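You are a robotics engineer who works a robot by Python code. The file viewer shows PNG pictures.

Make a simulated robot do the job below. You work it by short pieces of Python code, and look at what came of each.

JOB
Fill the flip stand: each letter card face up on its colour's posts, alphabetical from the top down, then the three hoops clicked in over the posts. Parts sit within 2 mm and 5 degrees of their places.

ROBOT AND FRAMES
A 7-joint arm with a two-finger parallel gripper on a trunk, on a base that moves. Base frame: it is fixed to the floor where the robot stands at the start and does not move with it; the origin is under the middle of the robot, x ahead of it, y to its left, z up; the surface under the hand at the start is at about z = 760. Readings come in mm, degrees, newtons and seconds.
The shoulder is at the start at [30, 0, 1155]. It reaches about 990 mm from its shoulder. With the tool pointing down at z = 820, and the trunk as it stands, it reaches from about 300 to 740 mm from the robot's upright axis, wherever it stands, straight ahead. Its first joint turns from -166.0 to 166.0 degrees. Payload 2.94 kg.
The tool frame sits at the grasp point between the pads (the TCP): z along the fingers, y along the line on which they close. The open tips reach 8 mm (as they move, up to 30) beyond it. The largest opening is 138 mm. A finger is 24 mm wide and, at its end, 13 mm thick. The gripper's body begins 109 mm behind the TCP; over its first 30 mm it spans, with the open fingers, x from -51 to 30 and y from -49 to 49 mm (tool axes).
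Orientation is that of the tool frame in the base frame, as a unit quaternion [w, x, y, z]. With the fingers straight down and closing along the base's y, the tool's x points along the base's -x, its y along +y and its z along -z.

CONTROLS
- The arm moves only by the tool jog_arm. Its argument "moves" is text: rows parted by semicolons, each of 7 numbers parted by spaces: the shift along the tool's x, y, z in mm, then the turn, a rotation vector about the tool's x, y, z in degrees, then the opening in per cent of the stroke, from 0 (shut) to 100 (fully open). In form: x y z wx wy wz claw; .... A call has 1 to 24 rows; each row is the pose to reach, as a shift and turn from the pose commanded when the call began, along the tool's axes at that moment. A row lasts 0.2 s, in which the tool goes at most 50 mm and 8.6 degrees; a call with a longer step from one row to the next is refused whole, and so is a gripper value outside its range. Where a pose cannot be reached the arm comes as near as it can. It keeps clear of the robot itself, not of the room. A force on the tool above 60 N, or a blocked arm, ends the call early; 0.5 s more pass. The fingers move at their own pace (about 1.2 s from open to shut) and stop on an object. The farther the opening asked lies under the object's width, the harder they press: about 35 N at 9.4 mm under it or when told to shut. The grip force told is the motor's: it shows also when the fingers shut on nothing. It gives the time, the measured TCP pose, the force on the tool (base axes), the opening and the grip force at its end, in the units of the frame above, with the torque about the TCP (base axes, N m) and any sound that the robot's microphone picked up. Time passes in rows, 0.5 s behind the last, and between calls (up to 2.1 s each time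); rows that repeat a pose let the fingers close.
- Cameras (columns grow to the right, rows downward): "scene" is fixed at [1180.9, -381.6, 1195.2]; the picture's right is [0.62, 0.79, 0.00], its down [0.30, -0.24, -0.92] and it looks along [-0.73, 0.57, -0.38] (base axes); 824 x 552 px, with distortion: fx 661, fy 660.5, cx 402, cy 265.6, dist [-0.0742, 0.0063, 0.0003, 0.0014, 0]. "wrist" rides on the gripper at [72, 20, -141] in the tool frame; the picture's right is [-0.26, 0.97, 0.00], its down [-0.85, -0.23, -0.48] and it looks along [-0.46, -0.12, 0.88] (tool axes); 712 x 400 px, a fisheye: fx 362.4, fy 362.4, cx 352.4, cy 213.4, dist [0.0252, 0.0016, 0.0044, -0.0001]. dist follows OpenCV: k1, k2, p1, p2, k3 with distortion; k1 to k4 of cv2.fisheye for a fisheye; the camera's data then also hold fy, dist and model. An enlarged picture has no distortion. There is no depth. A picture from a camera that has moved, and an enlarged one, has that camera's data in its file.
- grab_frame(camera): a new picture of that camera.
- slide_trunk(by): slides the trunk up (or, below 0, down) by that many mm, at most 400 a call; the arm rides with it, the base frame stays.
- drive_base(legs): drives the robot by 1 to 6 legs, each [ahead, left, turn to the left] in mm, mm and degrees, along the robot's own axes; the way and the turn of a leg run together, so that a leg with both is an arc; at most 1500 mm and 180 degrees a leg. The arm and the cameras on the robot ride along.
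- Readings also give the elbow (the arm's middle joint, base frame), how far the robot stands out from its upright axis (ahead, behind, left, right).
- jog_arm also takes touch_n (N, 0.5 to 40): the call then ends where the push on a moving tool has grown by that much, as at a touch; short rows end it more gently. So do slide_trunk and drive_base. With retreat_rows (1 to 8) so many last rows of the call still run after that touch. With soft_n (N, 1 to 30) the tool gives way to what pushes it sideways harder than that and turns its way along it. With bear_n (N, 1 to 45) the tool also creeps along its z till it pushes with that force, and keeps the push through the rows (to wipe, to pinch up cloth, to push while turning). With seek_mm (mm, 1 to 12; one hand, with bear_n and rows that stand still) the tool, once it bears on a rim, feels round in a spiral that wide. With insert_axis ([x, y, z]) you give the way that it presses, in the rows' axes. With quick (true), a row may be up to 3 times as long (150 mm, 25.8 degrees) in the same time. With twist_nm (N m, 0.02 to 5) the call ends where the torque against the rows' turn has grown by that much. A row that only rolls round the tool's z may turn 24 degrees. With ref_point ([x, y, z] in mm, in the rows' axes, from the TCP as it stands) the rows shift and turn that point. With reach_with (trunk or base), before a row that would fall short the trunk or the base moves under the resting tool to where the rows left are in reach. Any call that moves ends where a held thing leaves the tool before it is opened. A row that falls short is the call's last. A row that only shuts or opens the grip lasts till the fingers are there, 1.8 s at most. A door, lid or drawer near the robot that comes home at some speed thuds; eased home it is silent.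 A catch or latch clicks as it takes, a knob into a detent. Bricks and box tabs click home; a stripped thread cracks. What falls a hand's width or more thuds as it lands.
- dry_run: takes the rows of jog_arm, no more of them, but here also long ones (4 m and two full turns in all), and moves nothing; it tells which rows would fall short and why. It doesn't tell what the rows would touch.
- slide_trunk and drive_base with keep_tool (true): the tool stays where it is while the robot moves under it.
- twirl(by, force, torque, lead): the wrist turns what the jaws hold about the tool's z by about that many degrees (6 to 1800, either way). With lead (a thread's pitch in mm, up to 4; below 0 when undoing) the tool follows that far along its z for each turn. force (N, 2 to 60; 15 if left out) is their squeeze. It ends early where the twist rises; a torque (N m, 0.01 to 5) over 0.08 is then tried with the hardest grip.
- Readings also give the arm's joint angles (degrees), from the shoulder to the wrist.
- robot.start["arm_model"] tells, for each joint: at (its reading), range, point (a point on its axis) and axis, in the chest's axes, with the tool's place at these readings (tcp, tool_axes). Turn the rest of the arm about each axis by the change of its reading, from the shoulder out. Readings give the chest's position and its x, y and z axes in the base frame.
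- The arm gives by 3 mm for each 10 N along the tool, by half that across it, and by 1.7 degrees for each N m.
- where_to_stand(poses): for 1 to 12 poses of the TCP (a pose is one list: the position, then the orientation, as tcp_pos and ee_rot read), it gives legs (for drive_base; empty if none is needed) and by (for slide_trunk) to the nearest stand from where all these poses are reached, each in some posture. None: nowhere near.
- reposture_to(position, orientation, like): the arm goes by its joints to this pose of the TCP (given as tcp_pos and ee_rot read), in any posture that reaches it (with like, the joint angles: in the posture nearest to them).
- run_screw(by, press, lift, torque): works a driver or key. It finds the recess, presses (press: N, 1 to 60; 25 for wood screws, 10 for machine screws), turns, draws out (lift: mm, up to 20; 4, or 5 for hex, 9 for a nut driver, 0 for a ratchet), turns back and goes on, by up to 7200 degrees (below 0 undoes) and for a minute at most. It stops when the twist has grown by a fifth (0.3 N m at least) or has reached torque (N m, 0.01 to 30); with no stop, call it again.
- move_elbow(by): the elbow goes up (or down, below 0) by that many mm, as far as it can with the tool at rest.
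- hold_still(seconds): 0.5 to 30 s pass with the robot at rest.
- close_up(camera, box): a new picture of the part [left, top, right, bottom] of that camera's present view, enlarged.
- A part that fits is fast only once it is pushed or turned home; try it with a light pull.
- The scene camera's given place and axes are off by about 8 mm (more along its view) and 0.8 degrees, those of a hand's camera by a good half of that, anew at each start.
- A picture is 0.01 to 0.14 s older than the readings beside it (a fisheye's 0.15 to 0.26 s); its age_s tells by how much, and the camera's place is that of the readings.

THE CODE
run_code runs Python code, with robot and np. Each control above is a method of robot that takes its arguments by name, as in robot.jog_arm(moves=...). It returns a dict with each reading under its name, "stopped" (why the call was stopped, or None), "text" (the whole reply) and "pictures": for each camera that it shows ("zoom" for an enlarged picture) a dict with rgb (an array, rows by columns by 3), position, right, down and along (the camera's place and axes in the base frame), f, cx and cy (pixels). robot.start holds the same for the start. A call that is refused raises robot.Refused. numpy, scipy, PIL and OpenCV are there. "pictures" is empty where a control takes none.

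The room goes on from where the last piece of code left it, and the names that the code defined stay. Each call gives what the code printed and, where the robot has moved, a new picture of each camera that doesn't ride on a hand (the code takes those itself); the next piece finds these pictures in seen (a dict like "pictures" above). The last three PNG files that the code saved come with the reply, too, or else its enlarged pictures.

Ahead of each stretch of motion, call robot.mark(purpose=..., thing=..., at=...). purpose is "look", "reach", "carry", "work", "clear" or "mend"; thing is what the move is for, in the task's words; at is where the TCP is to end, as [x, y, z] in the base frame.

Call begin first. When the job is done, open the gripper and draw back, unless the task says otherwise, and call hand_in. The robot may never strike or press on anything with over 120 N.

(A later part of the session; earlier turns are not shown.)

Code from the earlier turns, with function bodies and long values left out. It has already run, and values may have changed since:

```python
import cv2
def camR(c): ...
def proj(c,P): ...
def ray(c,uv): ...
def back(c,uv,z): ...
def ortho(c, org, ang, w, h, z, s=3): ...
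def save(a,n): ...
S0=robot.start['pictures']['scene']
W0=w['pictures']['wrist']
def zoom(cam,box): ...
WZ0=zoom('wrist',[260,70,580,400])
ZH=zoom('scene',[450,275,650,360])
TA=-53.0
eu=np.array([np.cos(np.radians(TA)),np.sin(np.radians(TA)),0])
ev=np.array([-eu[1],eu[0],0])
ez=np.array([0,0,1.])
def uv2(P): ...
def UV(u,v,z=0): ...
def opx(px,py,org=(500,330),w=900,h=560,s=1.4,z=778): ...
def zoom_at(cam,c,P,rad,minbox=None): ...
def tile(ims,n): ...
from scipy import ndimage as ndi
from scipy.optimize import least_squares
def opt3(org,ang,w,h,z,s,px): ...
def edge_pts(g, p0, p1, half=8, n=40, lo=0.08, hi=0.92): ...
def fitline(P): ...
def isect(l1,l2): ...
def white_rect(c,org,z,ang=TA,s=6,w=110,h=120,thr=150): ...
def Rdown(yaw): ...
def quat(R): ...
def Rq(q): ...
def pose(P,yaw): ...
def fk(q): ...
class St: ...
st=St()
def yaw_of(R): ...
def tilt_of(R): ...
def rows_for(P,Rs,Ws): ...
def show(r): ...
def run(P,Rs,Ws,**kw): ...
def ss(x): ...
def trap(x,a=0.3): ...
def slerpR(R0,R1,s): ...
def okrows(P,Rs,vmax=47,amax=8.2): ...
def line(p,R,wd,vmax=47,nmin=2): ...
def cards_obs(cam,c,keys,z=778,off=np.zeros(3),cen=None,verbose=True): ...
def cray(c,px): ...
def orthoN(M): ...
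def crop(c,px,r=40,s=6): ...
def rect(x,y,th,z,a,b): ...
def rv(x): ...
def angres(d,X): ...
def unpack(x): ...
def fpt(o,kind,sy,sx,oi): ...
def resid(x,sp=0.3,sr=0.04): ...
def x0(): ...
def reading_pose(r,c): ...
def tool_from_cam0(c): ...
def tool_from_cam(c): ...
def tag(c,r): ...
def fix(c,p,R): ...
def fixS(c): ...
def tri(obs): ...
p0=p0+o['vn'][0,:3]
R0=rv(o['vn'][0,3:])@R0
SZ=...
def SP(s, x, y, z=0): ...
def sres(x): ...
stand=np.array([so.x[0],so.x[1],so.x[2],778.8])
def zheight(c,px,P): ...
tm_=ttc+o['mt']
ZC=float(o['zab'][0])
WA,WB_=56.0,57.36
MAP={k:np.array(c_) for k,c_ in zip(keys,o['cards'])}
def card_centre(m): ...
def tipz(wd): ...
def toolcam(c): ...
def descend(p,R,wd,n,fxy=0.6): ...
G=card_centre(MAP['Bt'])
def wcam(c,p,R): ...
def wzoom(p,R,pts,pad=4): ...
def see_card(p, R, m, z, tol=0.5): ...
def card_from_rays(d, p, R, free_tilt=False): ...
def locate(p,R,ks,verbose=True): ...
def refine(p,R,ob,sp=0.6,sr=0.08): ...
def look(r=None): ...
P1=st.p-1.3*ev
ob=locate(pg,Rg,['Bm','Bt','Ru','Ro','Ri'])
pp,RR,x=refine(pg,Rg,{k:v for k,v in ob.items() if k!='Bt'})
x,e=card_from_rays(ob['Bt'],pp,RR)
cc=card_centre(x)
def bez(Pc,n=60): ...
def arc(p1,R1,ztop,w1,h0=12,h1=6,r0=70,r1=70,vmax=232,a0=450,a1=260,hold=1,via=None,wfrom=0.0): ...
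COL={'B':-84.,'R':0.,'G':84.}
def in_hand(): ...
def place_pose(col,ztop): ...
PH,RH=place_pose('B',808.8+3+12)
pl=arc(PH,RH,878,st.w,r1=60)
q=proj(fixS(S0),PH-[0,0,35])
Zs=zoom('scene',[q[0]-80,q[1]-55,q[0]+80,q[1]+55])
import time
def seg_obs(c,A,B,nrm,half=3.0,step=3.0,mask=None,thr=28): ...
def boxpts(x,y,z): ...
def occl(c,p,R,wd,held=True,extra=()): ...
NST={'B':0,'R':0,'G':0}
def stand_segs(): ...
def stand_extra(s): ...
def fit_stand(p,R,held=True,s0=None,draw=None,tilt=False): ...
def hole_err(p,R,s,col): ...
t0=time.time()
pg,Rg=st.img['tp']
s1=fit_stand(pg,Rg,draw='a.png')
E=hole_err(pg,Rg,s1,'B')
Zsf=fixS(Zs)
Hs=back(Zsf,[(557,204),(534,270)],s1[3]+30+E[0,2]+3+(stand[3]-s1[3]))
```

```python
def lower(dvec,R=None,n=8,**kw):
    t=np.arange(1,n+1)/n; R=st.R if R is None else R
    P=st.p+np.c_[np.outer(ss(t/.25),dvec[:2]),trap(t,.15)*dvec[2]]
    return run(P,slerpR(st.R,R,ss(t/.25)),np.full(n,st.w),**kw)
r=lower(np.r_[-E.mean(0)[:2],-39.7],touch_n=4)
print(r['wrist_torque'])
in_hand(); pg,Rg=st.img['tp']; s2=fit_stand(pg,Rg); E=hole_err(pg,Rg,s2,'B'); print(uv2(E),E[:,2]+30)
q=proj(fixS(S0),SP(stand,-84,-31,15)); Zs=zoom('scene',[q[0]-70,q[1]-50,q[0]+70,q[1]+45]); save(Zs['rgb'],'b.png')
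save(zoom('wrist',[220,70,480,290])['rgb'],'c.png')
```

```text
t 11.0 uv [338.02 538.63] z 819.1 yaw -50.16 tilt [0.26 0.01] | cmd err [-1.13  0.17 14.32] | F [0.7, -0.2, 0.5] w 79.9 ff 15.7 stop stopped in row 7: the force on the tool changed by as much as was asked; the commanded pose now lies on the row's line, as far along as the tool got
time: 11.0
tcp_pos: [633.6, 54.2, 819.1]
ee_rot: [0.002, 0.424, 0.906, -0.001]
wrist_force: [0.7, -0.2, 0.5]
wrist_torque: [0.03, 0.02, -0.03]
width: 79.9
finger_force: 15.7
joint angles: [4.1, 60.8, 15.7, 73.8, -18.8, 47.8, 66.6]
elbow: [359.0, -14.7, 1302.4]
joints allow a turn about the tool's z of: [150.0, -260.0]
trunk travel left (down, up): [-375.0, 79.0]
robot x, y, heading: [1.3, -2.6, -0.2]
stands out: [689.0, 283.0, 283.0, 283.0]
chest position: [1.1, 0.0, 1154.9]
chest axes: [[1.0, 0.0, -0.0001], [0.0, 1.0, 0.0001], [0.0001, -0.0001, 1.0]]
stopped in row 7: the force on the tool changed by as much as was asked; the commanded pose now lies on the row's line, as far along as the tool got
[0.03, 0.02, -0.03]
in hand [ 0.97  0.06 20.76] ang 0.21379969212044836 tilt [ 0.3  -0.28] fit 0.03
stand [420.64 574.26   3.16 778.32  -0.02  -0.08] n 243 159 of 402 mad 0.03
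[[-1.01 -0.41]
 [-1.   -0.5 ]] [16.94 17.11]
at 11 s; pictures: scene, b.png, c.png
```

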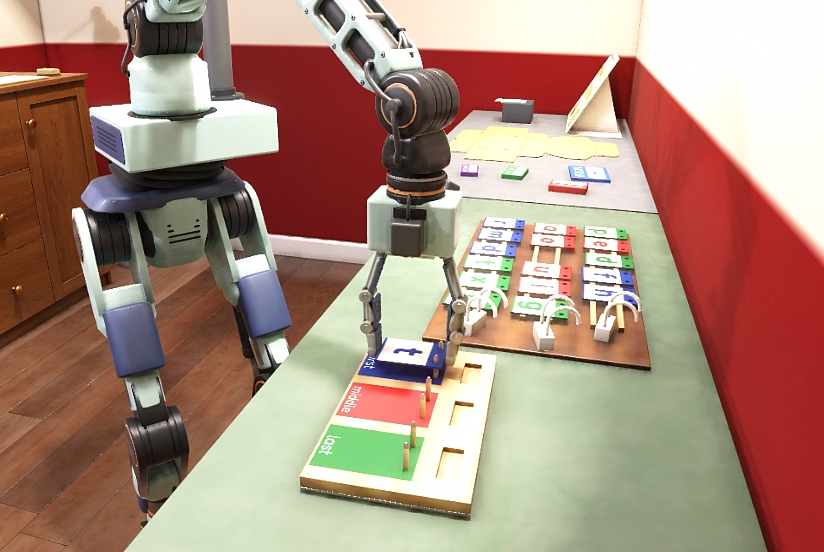

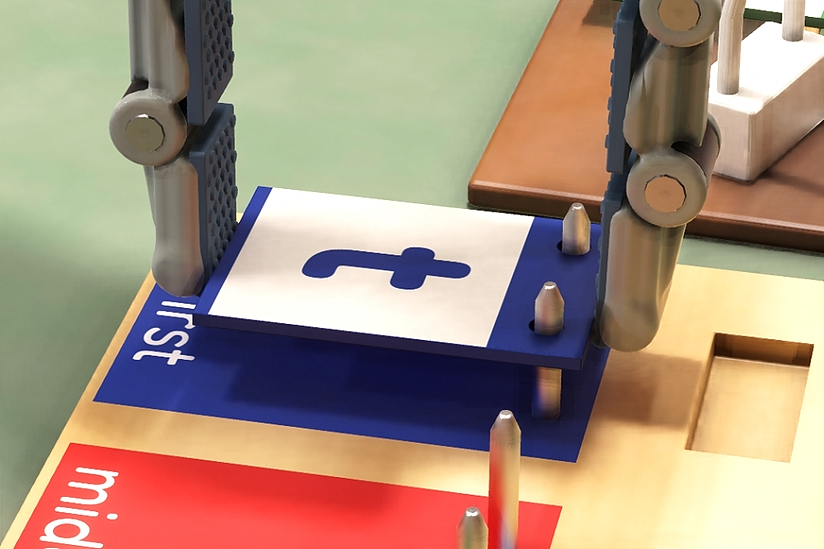

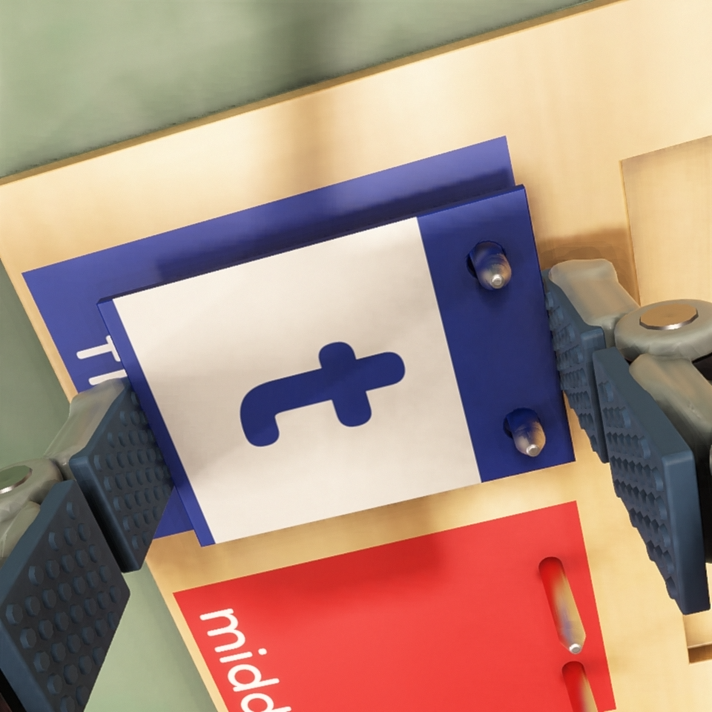

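```python
def stand_shift():
    z=zoom('scene',[290,330,510,530])['rgb']; a=SZ['all']['rgb']; out=[]
    for sl in ((slice(330,440),slice(120,260)),(slice(300,520),slice(490,640)),(slice(50,130),slice(600,700))):
        A=a[sl].astype(np.float32).mean(2); B=z[sl].astype(np.float32).mean(2); wn=cv2.createHanningWindow(A.shape[::-1],cv2.CV_32F)
        out.append(np.round(cv2.phaseCorrelate(A,B,wn)[0],2))
    print('stand shift px (3.5 px/mm)',out)
stand_shift()
st.p[2]=pg[2]+0.3
r=lower(np.r_[-E.mean(0)[:2],-14.7],n=4,touch_n=6)
in_hand(); pg,Rg=st.img['tp']; s2=fit_stand(pg,Rg); E=hole_err(pg,Rg,s2,'B'); print(uv2(E),E[:,2]+30); stand_shift()
Zs=zoom('scene',[q[0]-70,q[1]-50,q[0]+70,q[1]+45]); save(Zs['rgb'],'b.png')
save(zoom('wrist',[220,70,480,290])['rgb'],'c.png')
```

```text
stand shift px (3.5 px/mm) [array([0.02, 0.02]), array([0.01, 0.52]), array([ 0.18, -0.16])]
t 12.2 uv [338.68 539.01] z 805.1 yaw -50.16 tilt [0.1  0.05] | cmd err [-1.47  0.09  0.55] | F [-0.3, -0.8, 2.9] w 79.9 ff 15.9 stop None
in hand [ 0.97  0.07 20.71] ang 0.22510283951178067 tilt [ 0.43 -0.26] fit 0.03
stand [420.69 574.33   3.22 777.7   -0.14   0.  ] n 218 162 of 380 mad 0.03
[[-0.65 -0.06]
 [-0.65 -0.14]] [3.92 4.09]
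stand shift px (3.5 px/mm) [array([0., 0.]), array([0.  , 0.51]), array([ 0.19, -0.21])]
at 12 s; pictures: scene, b.png, c.png
```

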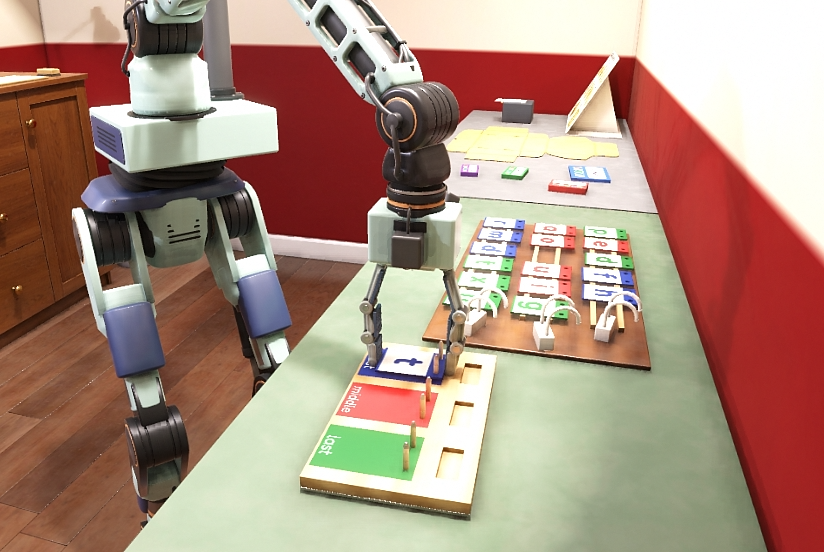

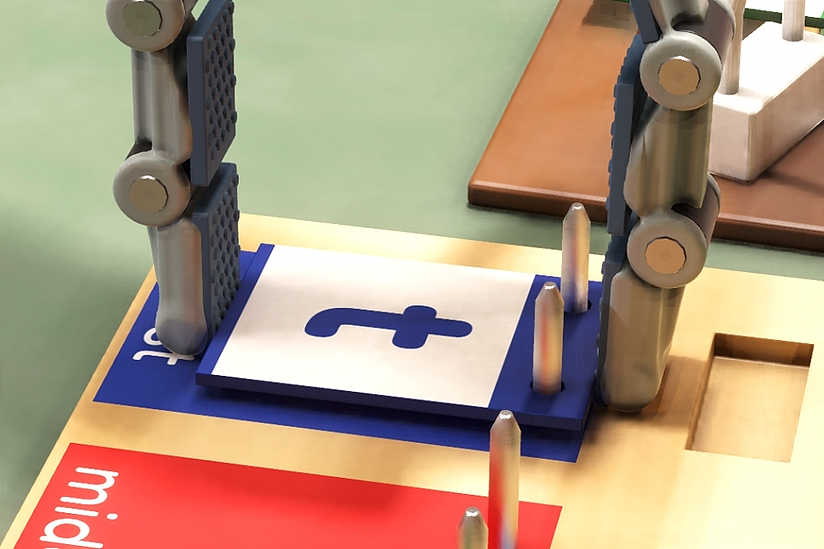

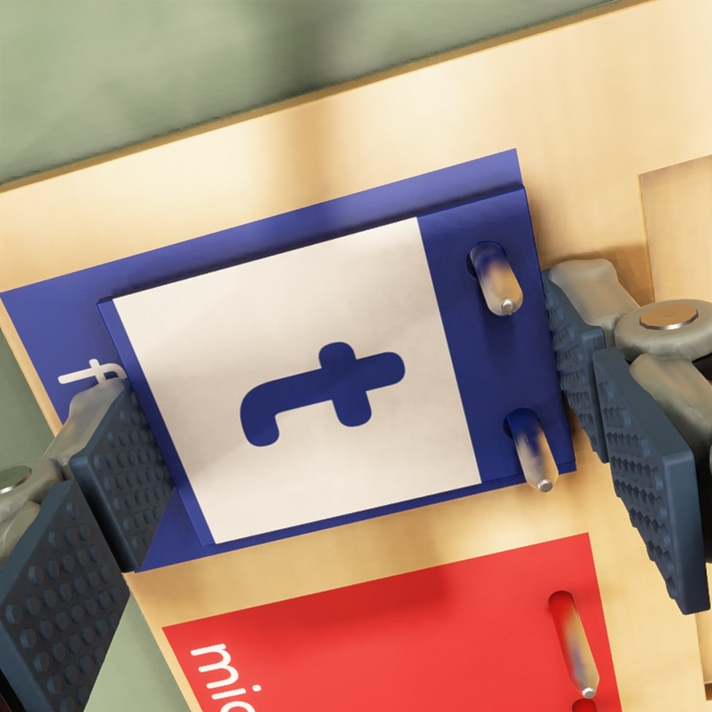

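```python
def cat(*pls): return np.vstack([p[0] for p in pls]),sum([list(p[1]) for p in pls],[]),np.concatenate([p[2] for p in pls])
def still(wd,n=1,p=None,R=None): return np.array([st.p if p is None else p]*n),[st.R if R is None else R]*n,np.full(n,float(wd))
def grasp_pose(k,depth=4.0):
    G=card_centre(MAP[k]); G[2]=ZC-depth+tipz(80)
    return G,Rdown(TA+MAP[k][2]-0.1)
NAME={'B':'blue','R':'red','G':'green'}
def nm(k): return '%s letter card %s'%(NAME[k[0]],k[1])
def fl(p): return [round(float(x),1) for x in p]
def release(wd=88):
    robot.mark(purpose='clear',thing=nm(st.k),at=fl(st.p))
    return run(*still(wd))
def runlong(pl,**kw):
    P,Rs,Ws=pl
    if len(P)>24: raise Exception('rows %d'%len(P))
    d=robot.dry_run(moves=rows_for(P,Rs,Ws))['text']
    if 'every row is in reach' not in d: raise Exception(d)
    return run(P,Rs,Ws,**kw)
def standpic(col,name='b.png'):
    q=proj(fixS(S0),SP(stand,COL[col],-25,15)); save(zoom('scene',[q[0]-80,q[1]-55,q[0]+80,q[1]+50])['rgb'],name)
st.k='Bt'; release(88); NST['B']=1
standpic('B','a.png')
pg,Rg=look(); s2=fit_stand(pg,Rg,held=False)
d=see_card(pg,Rg,np.r_[uv2(SP(s2,-84,-39)),s2[2]],s2[3]+3,tol=1.2); x,e=card_from_rays(d,pg,Rg,True); print('card vs place',x[:2]-uv2(SP(s2,-84,-39)),x[2]-s2[2],'top',x[3]-s2[3],'tilt',x[4:])
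```

```text
t 12.8 uv [338.14 537.79] z 803.4 yaw -50.16 tilt [0.1  0.05] | cmd err [-2.02 -1.13 -1.15] | F [0.5, -0.8, 0.0] w 87.9 ff 0.1 stop None
stand [420.54 572.91   3.18 777.87  -0.09   0.09] n 257 166 of 423 mad 0.04
card vs place [-0.59  0.4 ] -0.29052044145793987 top 3.201383448386082 tilt [ 0.09 -0.08]
at 13 s; pictures: scene, a.png
```

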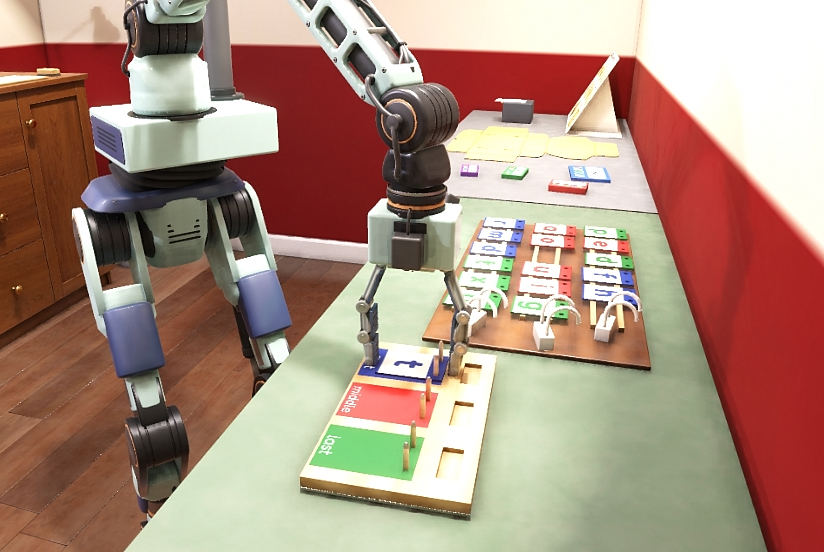

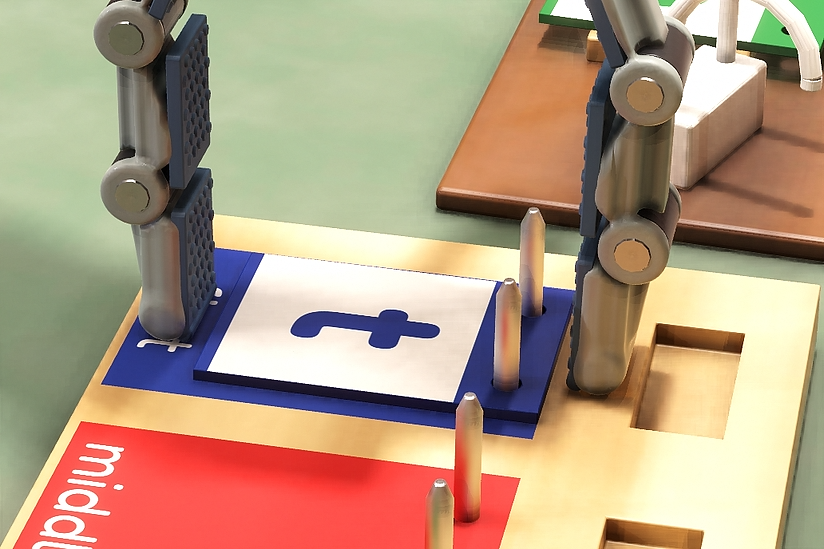

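```python
print('tcp above stand',pg[2]-s2[3])
TRK=[]
def tray_fix(skip=(),update=True):
    pg,Rg=look(); ks=[k for k in MAP if k not in DONE and np.linalg.norm((card_centre(MAP[k])-pg)[:2])<230]
    ob=locate(pg,Rg,ks); ref={k:v for k,v in ob.items() if k in SURE and k not in skip}
    pp,RR,x=refine(pg,Rg,ref) if ref else (pg,Rg,np.zeros(6))
    print('seen',list(ob),'corr',uv2(x[:3]),x[2:],'true-cmd',uv2(pp-st.p),round((pp-st.p)[2],2),'yaw err %.2f'%(yaw_of(RR)-yaw_of(st.R)))
    for k,d in ob.items():
        y,e=card_from_rays(d,pp,RR); dd=y[:3]-MAP[k]
        if np.abs(dd).max()>.4 or k not in SURE: print('  ',k,'moved',dd,'z',round(y[3]-ZC,2))
        if update and k not in skip and (k not in SURE or np.abs(dd).max()>.8): MAP[k]=y[:3]; SURE.add(k)
    TRK.append((st.p.copy(),pp-st.p,st.r['joint angles']))
    return pp,RR
DONE={'Bt'}; SURE=set(MAP)-{'Ra','Gp','Re'}
st.k='Br'; G,RG=grasp_pose('Br',3.7)
robot.mark(purpose='reach',thing=nm(st.k),at=fl(G))
pl=arc(G,RG,876,88,h0=15,h1=18,r0=60,r1=150,a1=200); print(len(pl[0]))
r=runlong(pl)
pp,RR=tray_fix(); print('card in tool',(card_centre(MAP[st.k])-pp)@RR); save(st.img['rgb'],'a.png')
```

```text
tcp above stand 25.72115515178416
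20
t 16.8 uv [-249.42  570.61] z 798.3 yaw -49.95 tilt [ 0.16 -0.05] | cmd err [-1.62 -2.16 -1.98] | F [0.0, -0.6, 0.2] w 87.9 ff 0.0 stop None
seen ['Br', 'Bm', 'Gp', 'Re'] corr [ 0.33 -0.66] [ 3.86 -0.05  0.01 -0.08] true-cmd [-1.06 -2.57] 2.36 yaw err 0.26
   Gp moved [-0.41 -0.11 -0.05] z 0.67
   Re moved [-0.29 -0.07 -0.06] z 0.49
card in tool [-1.12  2.55 24.03]
at 17 s; pictures: scene, a.png
```

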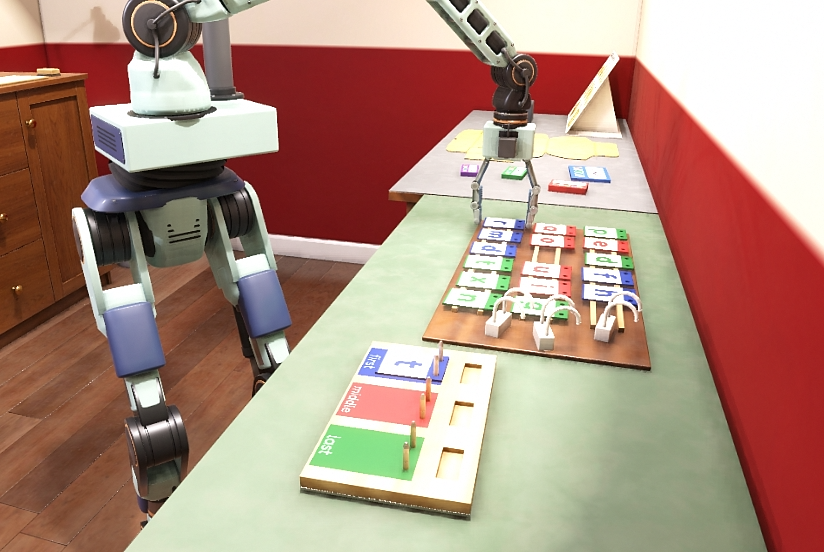

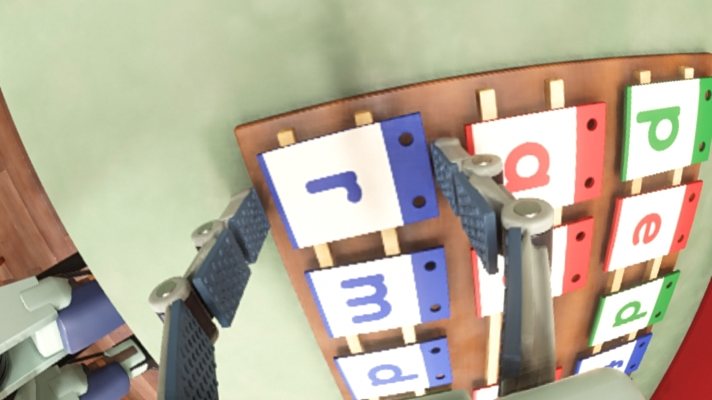

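```python
print(st.log[-1]['text'])
print(np.c_[uv2(pl[0]),pl[0][:,2]])
ZH2=zoom('scene',[450,275,650,360]); save(np.vstack([ZH['rgb'],ZH2['rgb']]),'a.png')
c=fixS(ZH)
for nm_,px in (('h1 base corners',[(35,337),(84,351),(146,302)]),('h2',[(362,405),(424,407),(338,348)]),('h3',[(591,363),(648,375),(676,325)])): print(nm_,uv2(back(c,px,766.6)))
WZf=fix(WZ0,p0,R0) if False else None
pW,RW=tool_from_cam(W0); WZf=wcam(WZ0,pW,RW)
for nm_,a,b in (('h1 tip',(184,272),(122,563)),('h1 tip2',(227,234),(151,549)),('h3 tip',(765,292),(286,615)),('h3 tip2',(781,250),(312,598))):
    P,e=tri([(c,a),(WZf,b)]); print(nm_,uv2(P),P[2],np.round(e,1))
```

```text
time: 16.8
tcp_pos: [305.6, 542.6, 798.3]
ee_rot: [0.001, 0.422, 0.906, -0.001]
wrist_force: [0.0, -0.6, 0.2]
wrist_torque: [0.03, 0.03, 0.01]
width: 87.9
finger_force: 0.0
joint angles: [-54.7, 63.4, 14.5, 71.9, -18.1, 47.0, 123.9]
elbow: [215.4, 279.5, 1287.0]
joints allow a turn about the tool's z of: [90.0, -320.0]
trunk travel left (down, up): [-375.0, 79.0]
robot x, y, heading: [1.3, -2.6, -0.2]
stands out: [362.0, 283.0, 634.0, 283.0]
chest position: [-0.2, -0.3, 1155.4]
chest axes: [[1.0, 0.0, 0.0], [0.0, 1.0, -0.0001], [0.0, 0.0001, 1.0]]
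[[ 340.16  538.92  814.38]
 [ 337.33  539.09  841.41]
 [ 309.07  540.71  871.58]
 [ 263.88  543.31  876.  ]
 [ 218.2   545.94  876.  ]
 [ 172.53  548.57  876.  ]
 [ 126.85  551.2   876.  ]
 [  81.18  553.83  876.  ]
 [  35.5   556.46  876.  ]
 [ -10.17  559.09  876.  ]
 [ -55.85  561.72  876.  ]
 [-101.52  564.35  875.99]
 [-147.15  566.98  874.12]
 [-189.87  569.44  867.75]
 [-223.24  571.36  855.56]
 [-243.25  572.51  836.64]
 [-247.8   572.77  817.26]
 [-247.8   572.77  804.9 ]
 [-247.8   572.77  800.28]
 [-247.8   572.77  800.28]]
h1 base corners [[215.71 571.46]
 [220.76 588.95]
 [179.5  603.25]]
h2 [[231.18 680.71]
 [226.81 699.9 ]
 [194.35 669.85]]
h3 [[180.88 751.22]
 [184.02 769.28]
 [144.51 778.93]]
h1 tip [229.76 621.19] 804.8169992878479 [0.2 0.2]
h1 tip2 [196.28 631.45] 804.5250679693161 [0.9 0.9]
h3 tip [189.82 801.04] 805.117447211215 [1.1 1.1]
h3 tip2 [154.85 807.05] 803.718966351277 [0. 0.]
at 17 s; pictures: a.png
```

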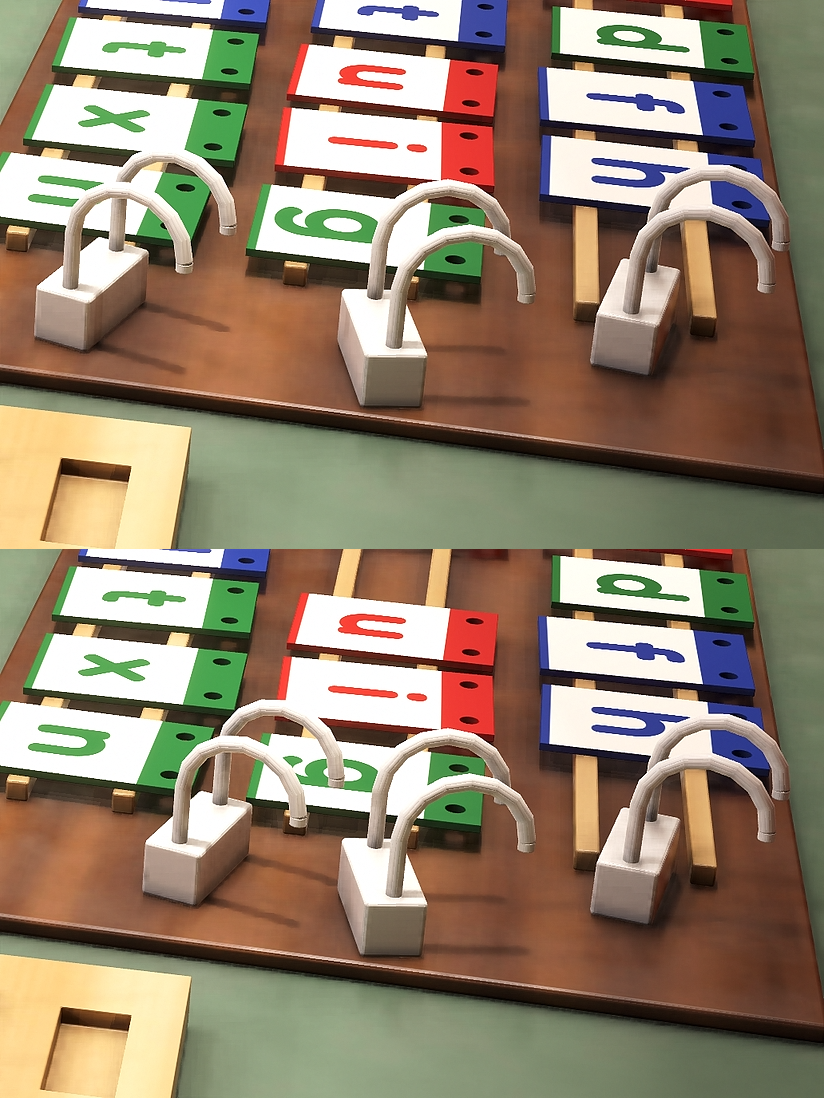

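```python
def grip(dv,wd=75.):
    P1=st.p+dv; return run([P1]*3,[st.R]*3,[wd]*3)
d=(card_centre(MAP[st.k])-pp); d[2]=0
r=grip(d*0.8)
pp,RR=tray_fix(skip=[st.k]); in_hand()
```

```text
t 17.5 uv [-248.26  572.99] z 799.2 yaw -50.67 tilt [0.05 0.15] | cmd err [-1.31 -1.85 -1.08] | F [0.2, -0.3, -0.4] w 79.6 ff 14.6 stop None
seen ['Br', 'Bm', 'Gp', 'Re'] corr [ 0.18 -0.44] [ 0.7  -0.1   0.02 -0.01] true-cmd [-0.9  -2.35] -0.34 yaw err -0.22
in hand [-0.2   0.03 21.28] ang 0.31297707139790854 tilt [-0.2   0.05] fit 0.04
at 18 s; pictures: scene, 196_zoom.png, 197_zoom.png, 199_zoom.png
```

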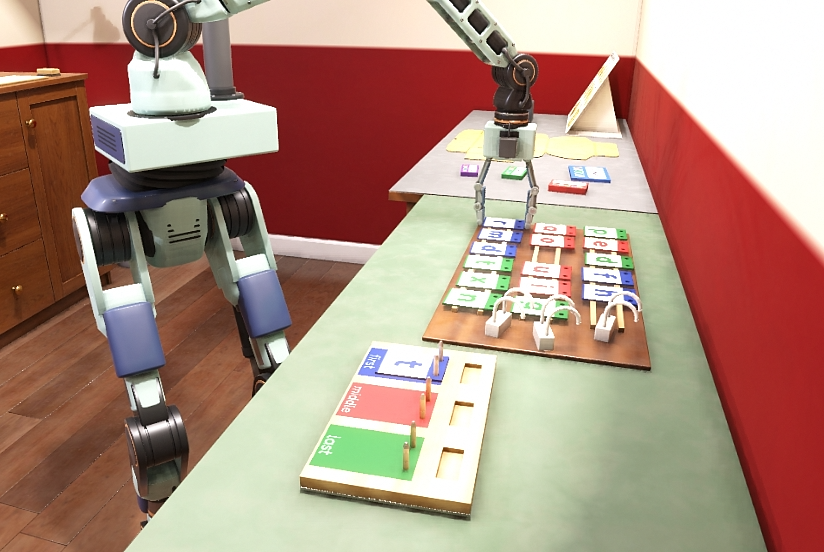

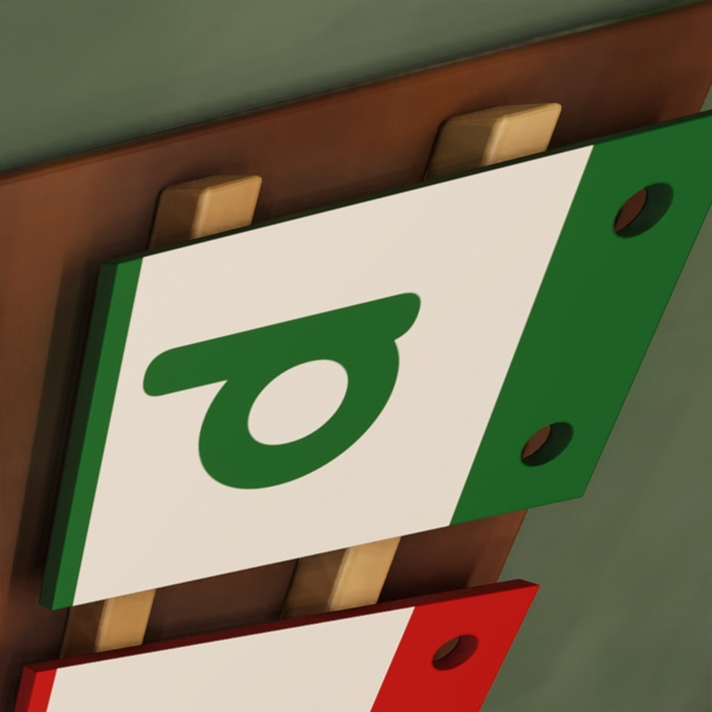

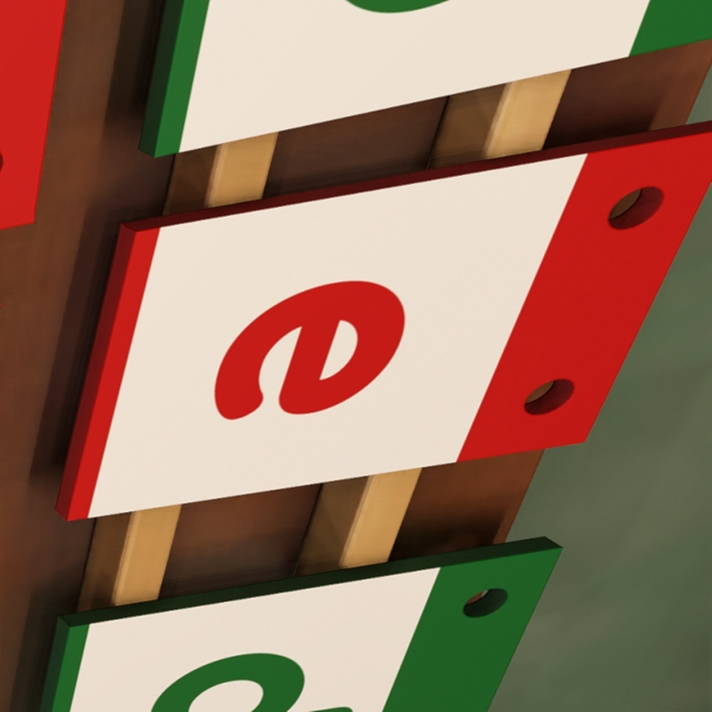

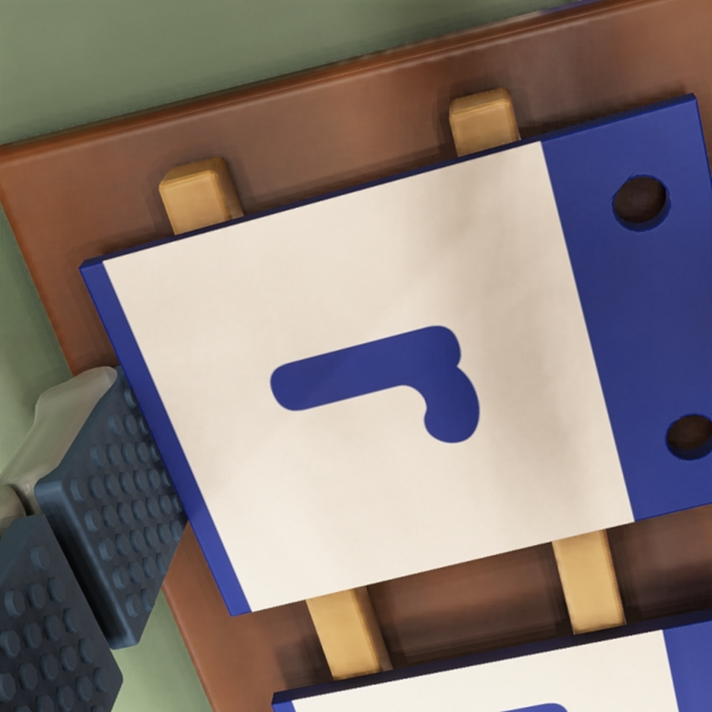

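```python
_save=save
def blank(): pass
st.p=st.p+UV(-1.3,-1.3,-0.4)
HOV=7
def carry(hold=2,a1=190,ztop=886):
    col=st.k[0]; PH,RH=place_pose(col,stand[3]+30+3+HOV)
    fin=PH-ez*(30+HOV-3*NST[col]-3)
    robot.mark(purpose='carry',thing=nm(st.k),at=fl(fin))
    pl=arc(PH,RH,ztop,st.w,h0=10,h1=5,r0=90,r1=60,a1=a1,hold=hold); print('rows',len(pl[0]))
    runlong(pl); return hover_fix()
def hover_fix():
    col=st.k[0]; in_hand(); pg,Rg=st.img['tp']; s=fit_stand(pg,Rg); E=hole_err(pg,Rg,s,col)
    d=uv2(E[1]-E[0]); ye=np.degrees(d[1]/34)
    tr=pg-(SP(s,COL[col],0)-SP(stand,COL[col],0))-st.p
    print('holes-posts',uv2(E.mean(0)),'dz %.2f'%E[:,2].mean(),'yaw %.2f'%ye,'true-cmd',uv2(tr),'%.2f'%tr[2])
    st.E=E.mean(0); st.ye=ye; st.s=s; return E
E=carry(); standpic('B')
```

```text
rows 21
t 21.8 uv [339.45 539.19] z 840.7 yaw -50.05 tilt [ 0.11 -0.2 ] | cmd err [1.39 0.79 0.5 ] | F [-0.1, 0.0, -0.4] w 79.6 ff 14.7 stop None
in hand [-0.2   0.05 21.32] ang 0.3172466594453316 tilt [-0.34  0.09] fit 0.03
stand [420.5  573.58   3.18 778.22  -0.03  -0.  ] n 179 152 of 331 mad 0.02
holes-posts [1.72 0.87] dz 7.40 yaw -0.03 true-cmd [1.72 0.91] 0.51
at 22 s; pictures: scene, b.png
```

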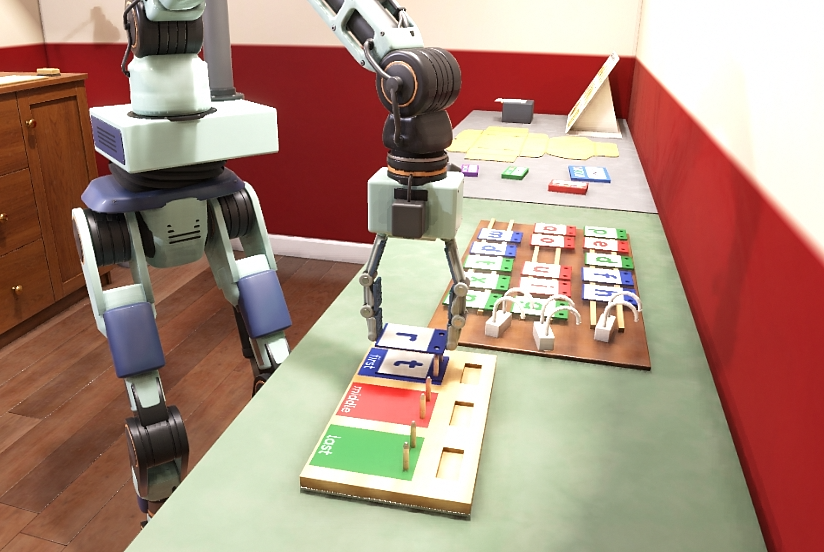

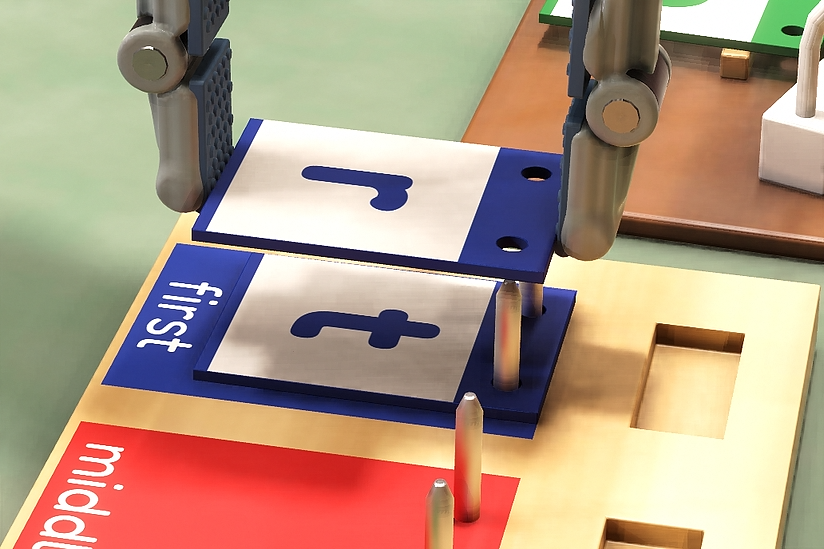

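```python
def setdown(corr,touch=10):
    col=st.k[0]; gap=max(tipz(80)+1.7-st.hp[2]-3,0)+0.3
    dz=st.E[2]+30-3*NST[col]-gap
    print('down',round(dz,1),'gap',round(gap,1))
    r=lower(np.r_[UV(*corr)[:2],-dz],R=rv([0,0,-st.ye*(abs(st.ye)>.25)])@st.R,n=8,touch_n=touch)
    in_hand(); pg,Rg=st.img['tp']; s=fit_stand(pg,Rg); E=hole_err(pg,Rg,s,col)
    tr=pg-(SP(s,COL[col],0)-SP(stand,COL[col],0))-st.p
    st.E=E.mean(0); st.above=E[:,2].mean()+30-3*NST[col]
    print('holes-posts',uv2(E.mean(0)),'above stack %.2f'%st.above,'true-cmd',uv2(tr),'%.2f'%tr[2])
    return r
r=setdown((-0.4,-0.9)); standpic('B')
```

```text
down 31.4 gap 3.0
t 23.8 uv [339.2  537.87] z 809.0 yaw -50.05 tilt [-0.05 -0.15] | cmd err [1.54 0.37 0.16] | F [-0.2, 0.5, 0.1] w 79.6 ff 14.2 stop None
in hand [-0.21 -0.   21.49] ang 0.31038530860456337 tilt [-0.36  0.23] fit 0.04
stand [420.86 573.15   3.19 777.38  -0.03  -0.03] n 243 167 of 410 mad 0.03
holes-posts [0.35 0.02] above stack 4.03 true-cmd [0.81 1.03] 1.66
at 24 s; pictures: scene, b.png
```

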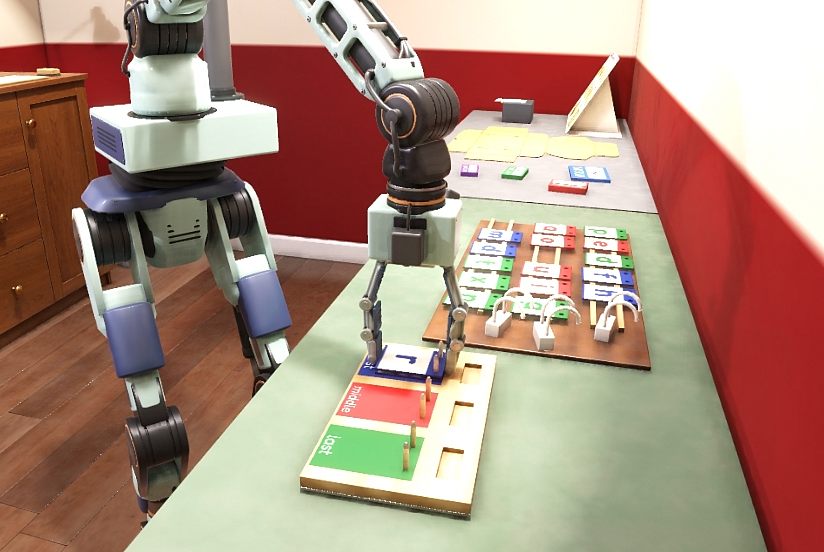

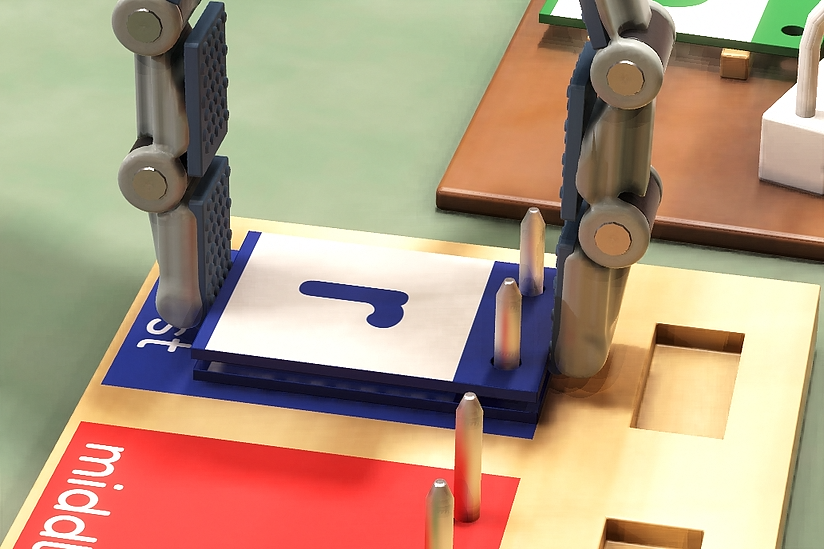

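```python
def outline(m):
    th=np.radians(m[2]); c_,s_=np.cos(th),np.sin(th)
    return np.array([m[:2]+[c_*x-s_*y,s_*x+c_*y] for x,y in((-28,-32),(28,-32),(28,48),(-28,48))])
def gaps(k,hw=14):
    m=MAP[k]; th=np.radians(m[2]); Rm=np.array([[np.cos(th),-np.sin(th)],[np.sin(th),np.cos(th)]]); g=[99,99]
    for j in MAP:
        if j==k or j in DONE: continue
        Q=(outline(MAP[j])-m[:2])@Rm-[0,8]
        Q=np.vstack([a+np.linspace(0,1,57)[:,None]*(b-a) for a,b in zip(Q,np.roll(Q,-1,0))]); Q=Q[np.abs(Q[:,0])<hw]
        if len(Q)==0: continue
        if Q[:,1].mean()<0: g[0]=min(g[0],-Q[:,1].max()-40)
        else: g[1]=min(g[1],Q[:,1].min()-40)
    return np.array(g)
def scene_card(k):
    m=MAP[k]; P4=rect(m[0],m[1],np.radians(m[2]),ZC,WA+30,WB_+30); q=proj(fixS(S0),P4); l,t=q.min(0); r_,b=q.max(0)
    zc=fixS(zoom('scene',[l,t,r_,b]))
    try: r_=white_rect(zc,P4.mean(0),ZC,ang=TA+m[2],w=90,h=90)
    except Exception: return None
    if r_ is None: return None
    P=r_[0]; sd=np.linalg.norm(P-np.roll(P,-1,0),axis=1)
    if np.abs(sd-[WA,WB_,WA,WB_]).max()>1: return None
    e=uv2(P[2]-P[1]+P[3]-P[0]); return np.r_[uv2(P.mean(0)),np.degrees(np.arctan2(e[0],-e[1]))]
def check_next(k):
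    x=scene_card(k); print(k,'scene-map',None if x is None else x-MAP[k],'gaps',gaps(k))
    return x is not None and np.abs(x-MAP[k]).max()<1.2
def put_check():
    col=st.k[0]; pg,Rg=look(); s=fit_stand(pg,Rg,held=False); c0=uv2(SP(s,COL[col],-39))
    d=see_card(pg,Rg,np.r_[c0,s[2]],s[3]+3*NST[col],tol=1.2)
    if d is None: print('card not measured'); return False
    x,e=card_from_rays(d,pg,Rg,True); top=x[3]-s[3]
    print(st.k,'vs place',x[:2]-c0,'ang %.2f'%(x[2]-s[2]),'top %.2f (want %d)'%(top,3*NST[col]),'tilt',x[4:])
    return abs(top-3*NST[col])<1.2 and np.abs(x[4:]).max()<1.2
def letgo():
    release(88); NST[st.k[0]]+=1; DONE.add(st.k); return put_check()
FF=UV(-0.3,1.0)
def goto_card(k,ztop=886):
    ok=check_next(k); g=gaps(k); st.k=k; G,RG=grasp_pose(k,3.7); G=G+getattr(st,'off',0)
    direct=ok and g.min()>=19.5
    wd=88 if g.min()>=19.5 else float(np.clip(80+(g.min()-13)*1.25,82.5,85))
    robot.mark(purpose='reach',thing=nm(k),at=fl(G)); st.direct=direct
    pl=arc(G+FF+(0 if direct else 11*ez),RG,ztop,wd,h0=15,h1=18 if direct else 6,r0=60,r1=150,a1=170,hold=1 if direct else 2,wfrom=.2); print('rows',len(pl[0]),'direct',direct,'open',wd)
    runlong(pl); pp,RR=tray_fix(); st.pp,st.RR=pp,RR
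    print('card in tool',(card_centre(MAP[k])-pp)@RR)
def take():
    k=st.k; G,RG=grasp_pose(k,3.7); d=G+getattr(st,'off',0)-st.pp
    if st.direct:
        d[2]=0; grip(d*.8)
    else:
        pl=descend(st.p+d,st.R,st.w,4,.5); r=run(*pl,touch_n=5)
        if r['stopped']: raise Exception('touch')
        grip(np.zeros(3))
    pp,RR=tray_fix(skip=[k]); in_hand()
    assert 77<st.r['width']<81 and st.r['finger_force']>10 and 19<st.hp[2]<23.5
ok=letgo()
if ok: goto_card('Bm')
save(st.img['rgb'],'a.png')
```

```text
t 24.4 uv [339.28 537.81] z 809.0 yaw -50.05 tilt [ 0.05 -0.1 ] | cmd err [1.62 0.31 0.16] | F [-0.4, 0.0, -1.1] w 88.5 ff 0.0 stop None
stand [420.87 573.17   3.21 778.28  -0.01  -0.03] n 249 166 of 415 mad 0.03
Br vs place [-0.03  0.6 ] ang -0.38 top 6.03 (want 6) tilt [ 0.02 -0.02]
Bm scene-map [ 0.29  0.14 -0.1 ] gaps [99.   15.64]
rows 20 direct False open 83.2954038269328
t 28.5 uv [-173.33  577.38] z 812.4 yaw -52.21 tilt [ 0.05 -0.1 ] | cmd err [0.13 1.24 1.12] | F [-0.4, -0.2, 0.0] w 83.0 ff 0.0 stop None
seen ['Bm', 'Bd', 'Gt', 'Re', 'Gd'] corr [ 0.7 -0.4] [ 0.35 -0.04 -0.04 -0.06] true-cmd [0.84 0.46] 1.17 yaw err 0.15
card in tool [ 0.62 -1.36 33.84]
at 29 s; pictures: scene, a.png
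```

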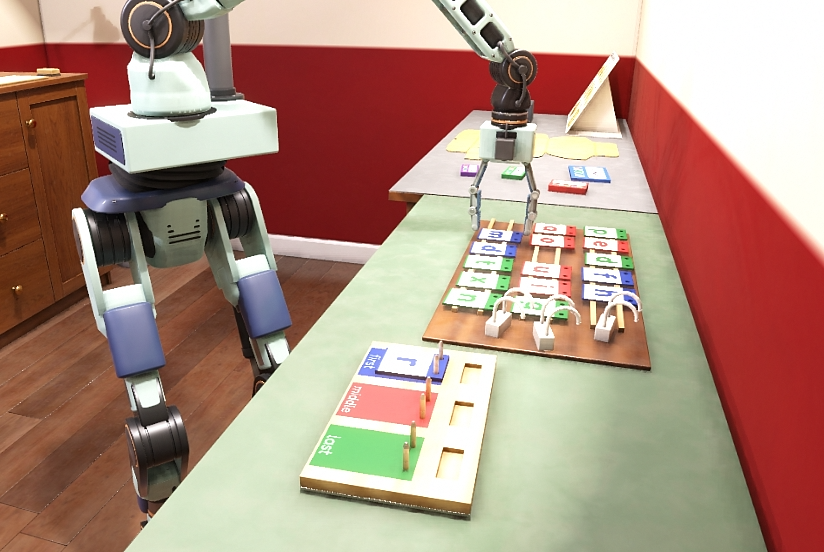

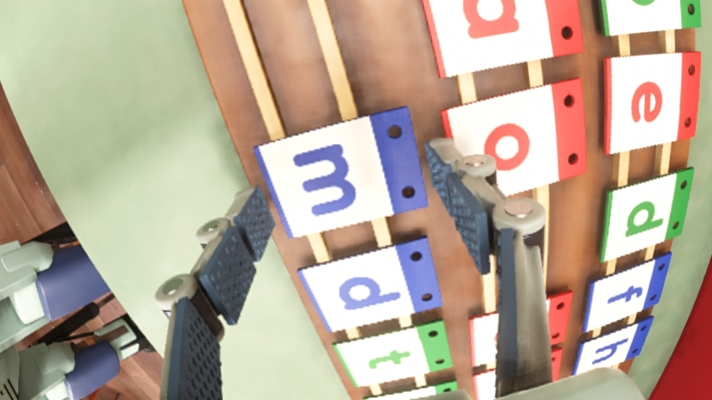

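```python
take(); E=carry(); standpic('B')
```

```text
t 29.5 uv [-172.71  576.03] z 799.0 yaw -52.21 tilt [ 0.05 -0.1 ] | cmd err [ 1.29  1.36 -0.12] | F [0.0, 1.1, -1.0] w 83.0 ff 0.2 stop None
t 30.7 uv [-172.71  576.03] z 799.3 yaw -52.21 tilt [ 0.05 -0.1 ] | cmd err [1.29 1.36 0.18] | F [0.3, 0.3, -0.2] w 80.1 ff 13.7 stop None
seen ['Bm', 'Bd', 'Gt', 'Ro', 'Re', 'Gd'] corr [-0.8   0.28] [ 0.46  0.    0.03 -0.07] true-cmd [0.68 0.95] 0.42 yaw err 0.17
   Bm moved [0.   0.44 0.1 ] z 0.06
in hand [-0.15 -0.01 20.94] ang -0.02065029643377525 tilt [-0.23 -0.01] fit 0.05
rows 20
t 34.9 uv [338.88 538.61] z 840.1 yaw -49.54 tilt [-0.05 -0.16] | cmd err [0.78 0.17 0.29] | F [-0.8, -0.4, -1.1] w 80.1 ff 13.8 stop None
in hand [-0.15 -0.01 20.94] ang -0.004824070765185429 tilt [-0.24  0.18] fit 0.02
stand [423.75 574.66   3.76 779.1   -0.    -0.48] n 5 141 of 146 mad 0.01
holes-posts [-2.48  0.35] dz 6.72 yaw -0.36 true-cmd [-2.28  0.4 ] -0.22
at 35 s; pictures: scene, b.png
```

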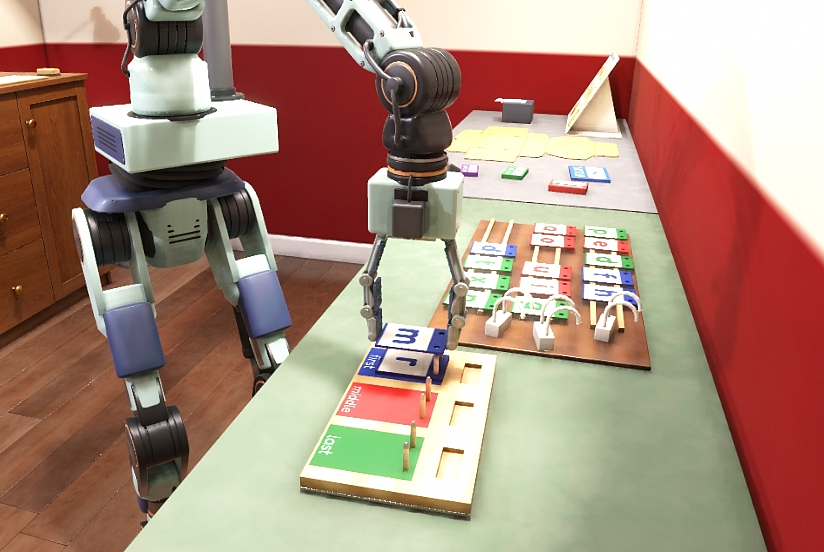

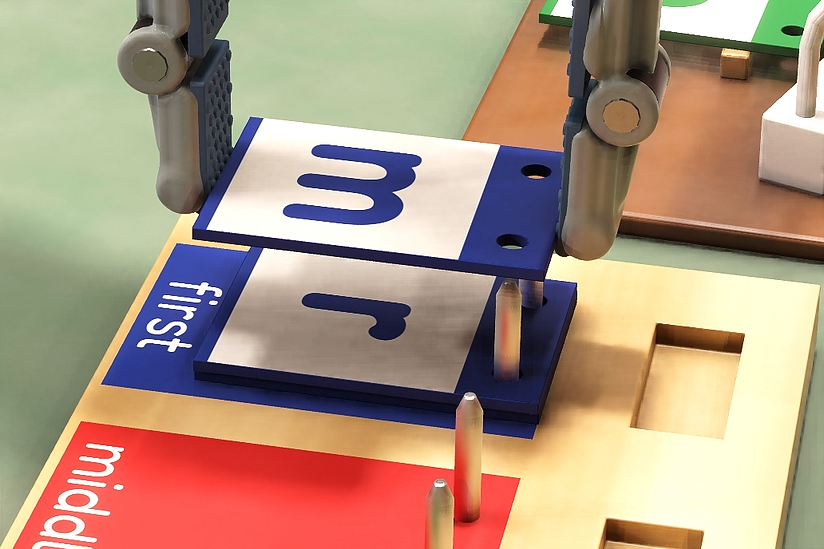

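```python
def fit_stand(p,R,held=True,s0=None,draw=None,tilt=False,extra=()):
    s=np.array(stand if s0 is None else s0,float)
    cs=[wzoom(p,R,np.array([SP(s,X+a,b) for a in(-40,40) for b in(-96,14)])) for X in(-84,0,84) if (lambda q:(q[:,1].max()>30)&(q[:,1].min()<370)&(q[:,0].max()>30)&(q[:,0].min()<680))(proj(wcam(W0,p,R),np.array([SP(s,X+a,b) for a in(-34,34) for b in(-91,9)])))]
    cp=p+R@tm_; x=np.r_[s,0,0]
    for half in (3.5,1.6):
        O=[]
        for c in cs:
            mk=occl(c,p,R,st.r['width'],held,stand_extra(s)+list(extra))
            for a,b in stand_segs():
                A,B=SP(s,*a),SP(s,*b); n=np.cross(ez,B-A); n/=np.linalg.norm(n)
                for P in seg_obs(c,A,B,n,half,mask=mk): O.append(np.r_[P,0 if a[0]==b[0] else 1,a[0] if a[0]==b[0] else a[1]])
        O=np.array(O); D=O[:,:3]-cp
        def f(x,sc):
            Dd=D@rv(x[4]*eu+x[5]*ev).T
            Q=uv2(cp+Dd*((x[3]-cp[2])/Dd[:,2])[:,None])-x[:2]; c_,s_=np.cos(np.radians(x[2])),np.sin(np.radians(x[2]))
            return (np.where(O[:,3]==0,c_*Q[:,0]+s_*Q[:,1],-s_*Q[:,0]+c_*Q[:,1])-O[:,4])
        for sc in (2,1,.5,.25,.12,.12):
            wt=1/np.sqrt(1+(f(x,0)/sc)**2)
            x=least_squares(lambda y: np.r_[wt*f(y,0)/.3,y[4:6]/.08,(y[3]-stand[3])/2],x,method='lm').x
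        s=x[:4].copy()
    rr=f(x,0); good=np.abs(rr)<.3; n0,n1=good[O[:,3]==0].sum(),good[O[:,3]==1].sum()
    print('stand',x,'n',n0,n1,'of',len(O),'mad %.2f'%np.median(np.abs(rr)))
    if draw:
        c=wzoom(p,R,O[:,:3],20); im=c['rgb'].copy()
        for q,g in zip(proj(c,O[:,:3]),good): cv2.circle(im,(int(round(q[0])),int(round(q[1]))),2,(0,255,255) if g else (255,0,255),-1)
        save(im,draw)
    assert n0>=25 and n1>=12 and good.mean()>.8,'bad stand fit'
    return s
E=hover_fix(); s=fit_stand(*st.img['tp'],draw='a.png')
```

```text
in hand [-0.15 -0.01 20.94] ang -0.005118856721594955 tilt [-0.24  0.18] fit 0.02
stand [420.07 574.42   3.86 777.88  -0.    -0.11] n 32 148 of 181 mad 0.05
holes-posts [1.19 0.73] dz 7.94 yaw -0.46 true-cmd [1.4  0.79] 1.00
stand [420.07 574.42   3.86 777.88  -0.    -0.11] n 32 148 of 181 mad 0.05
at 35 s; pictures: a.png
```

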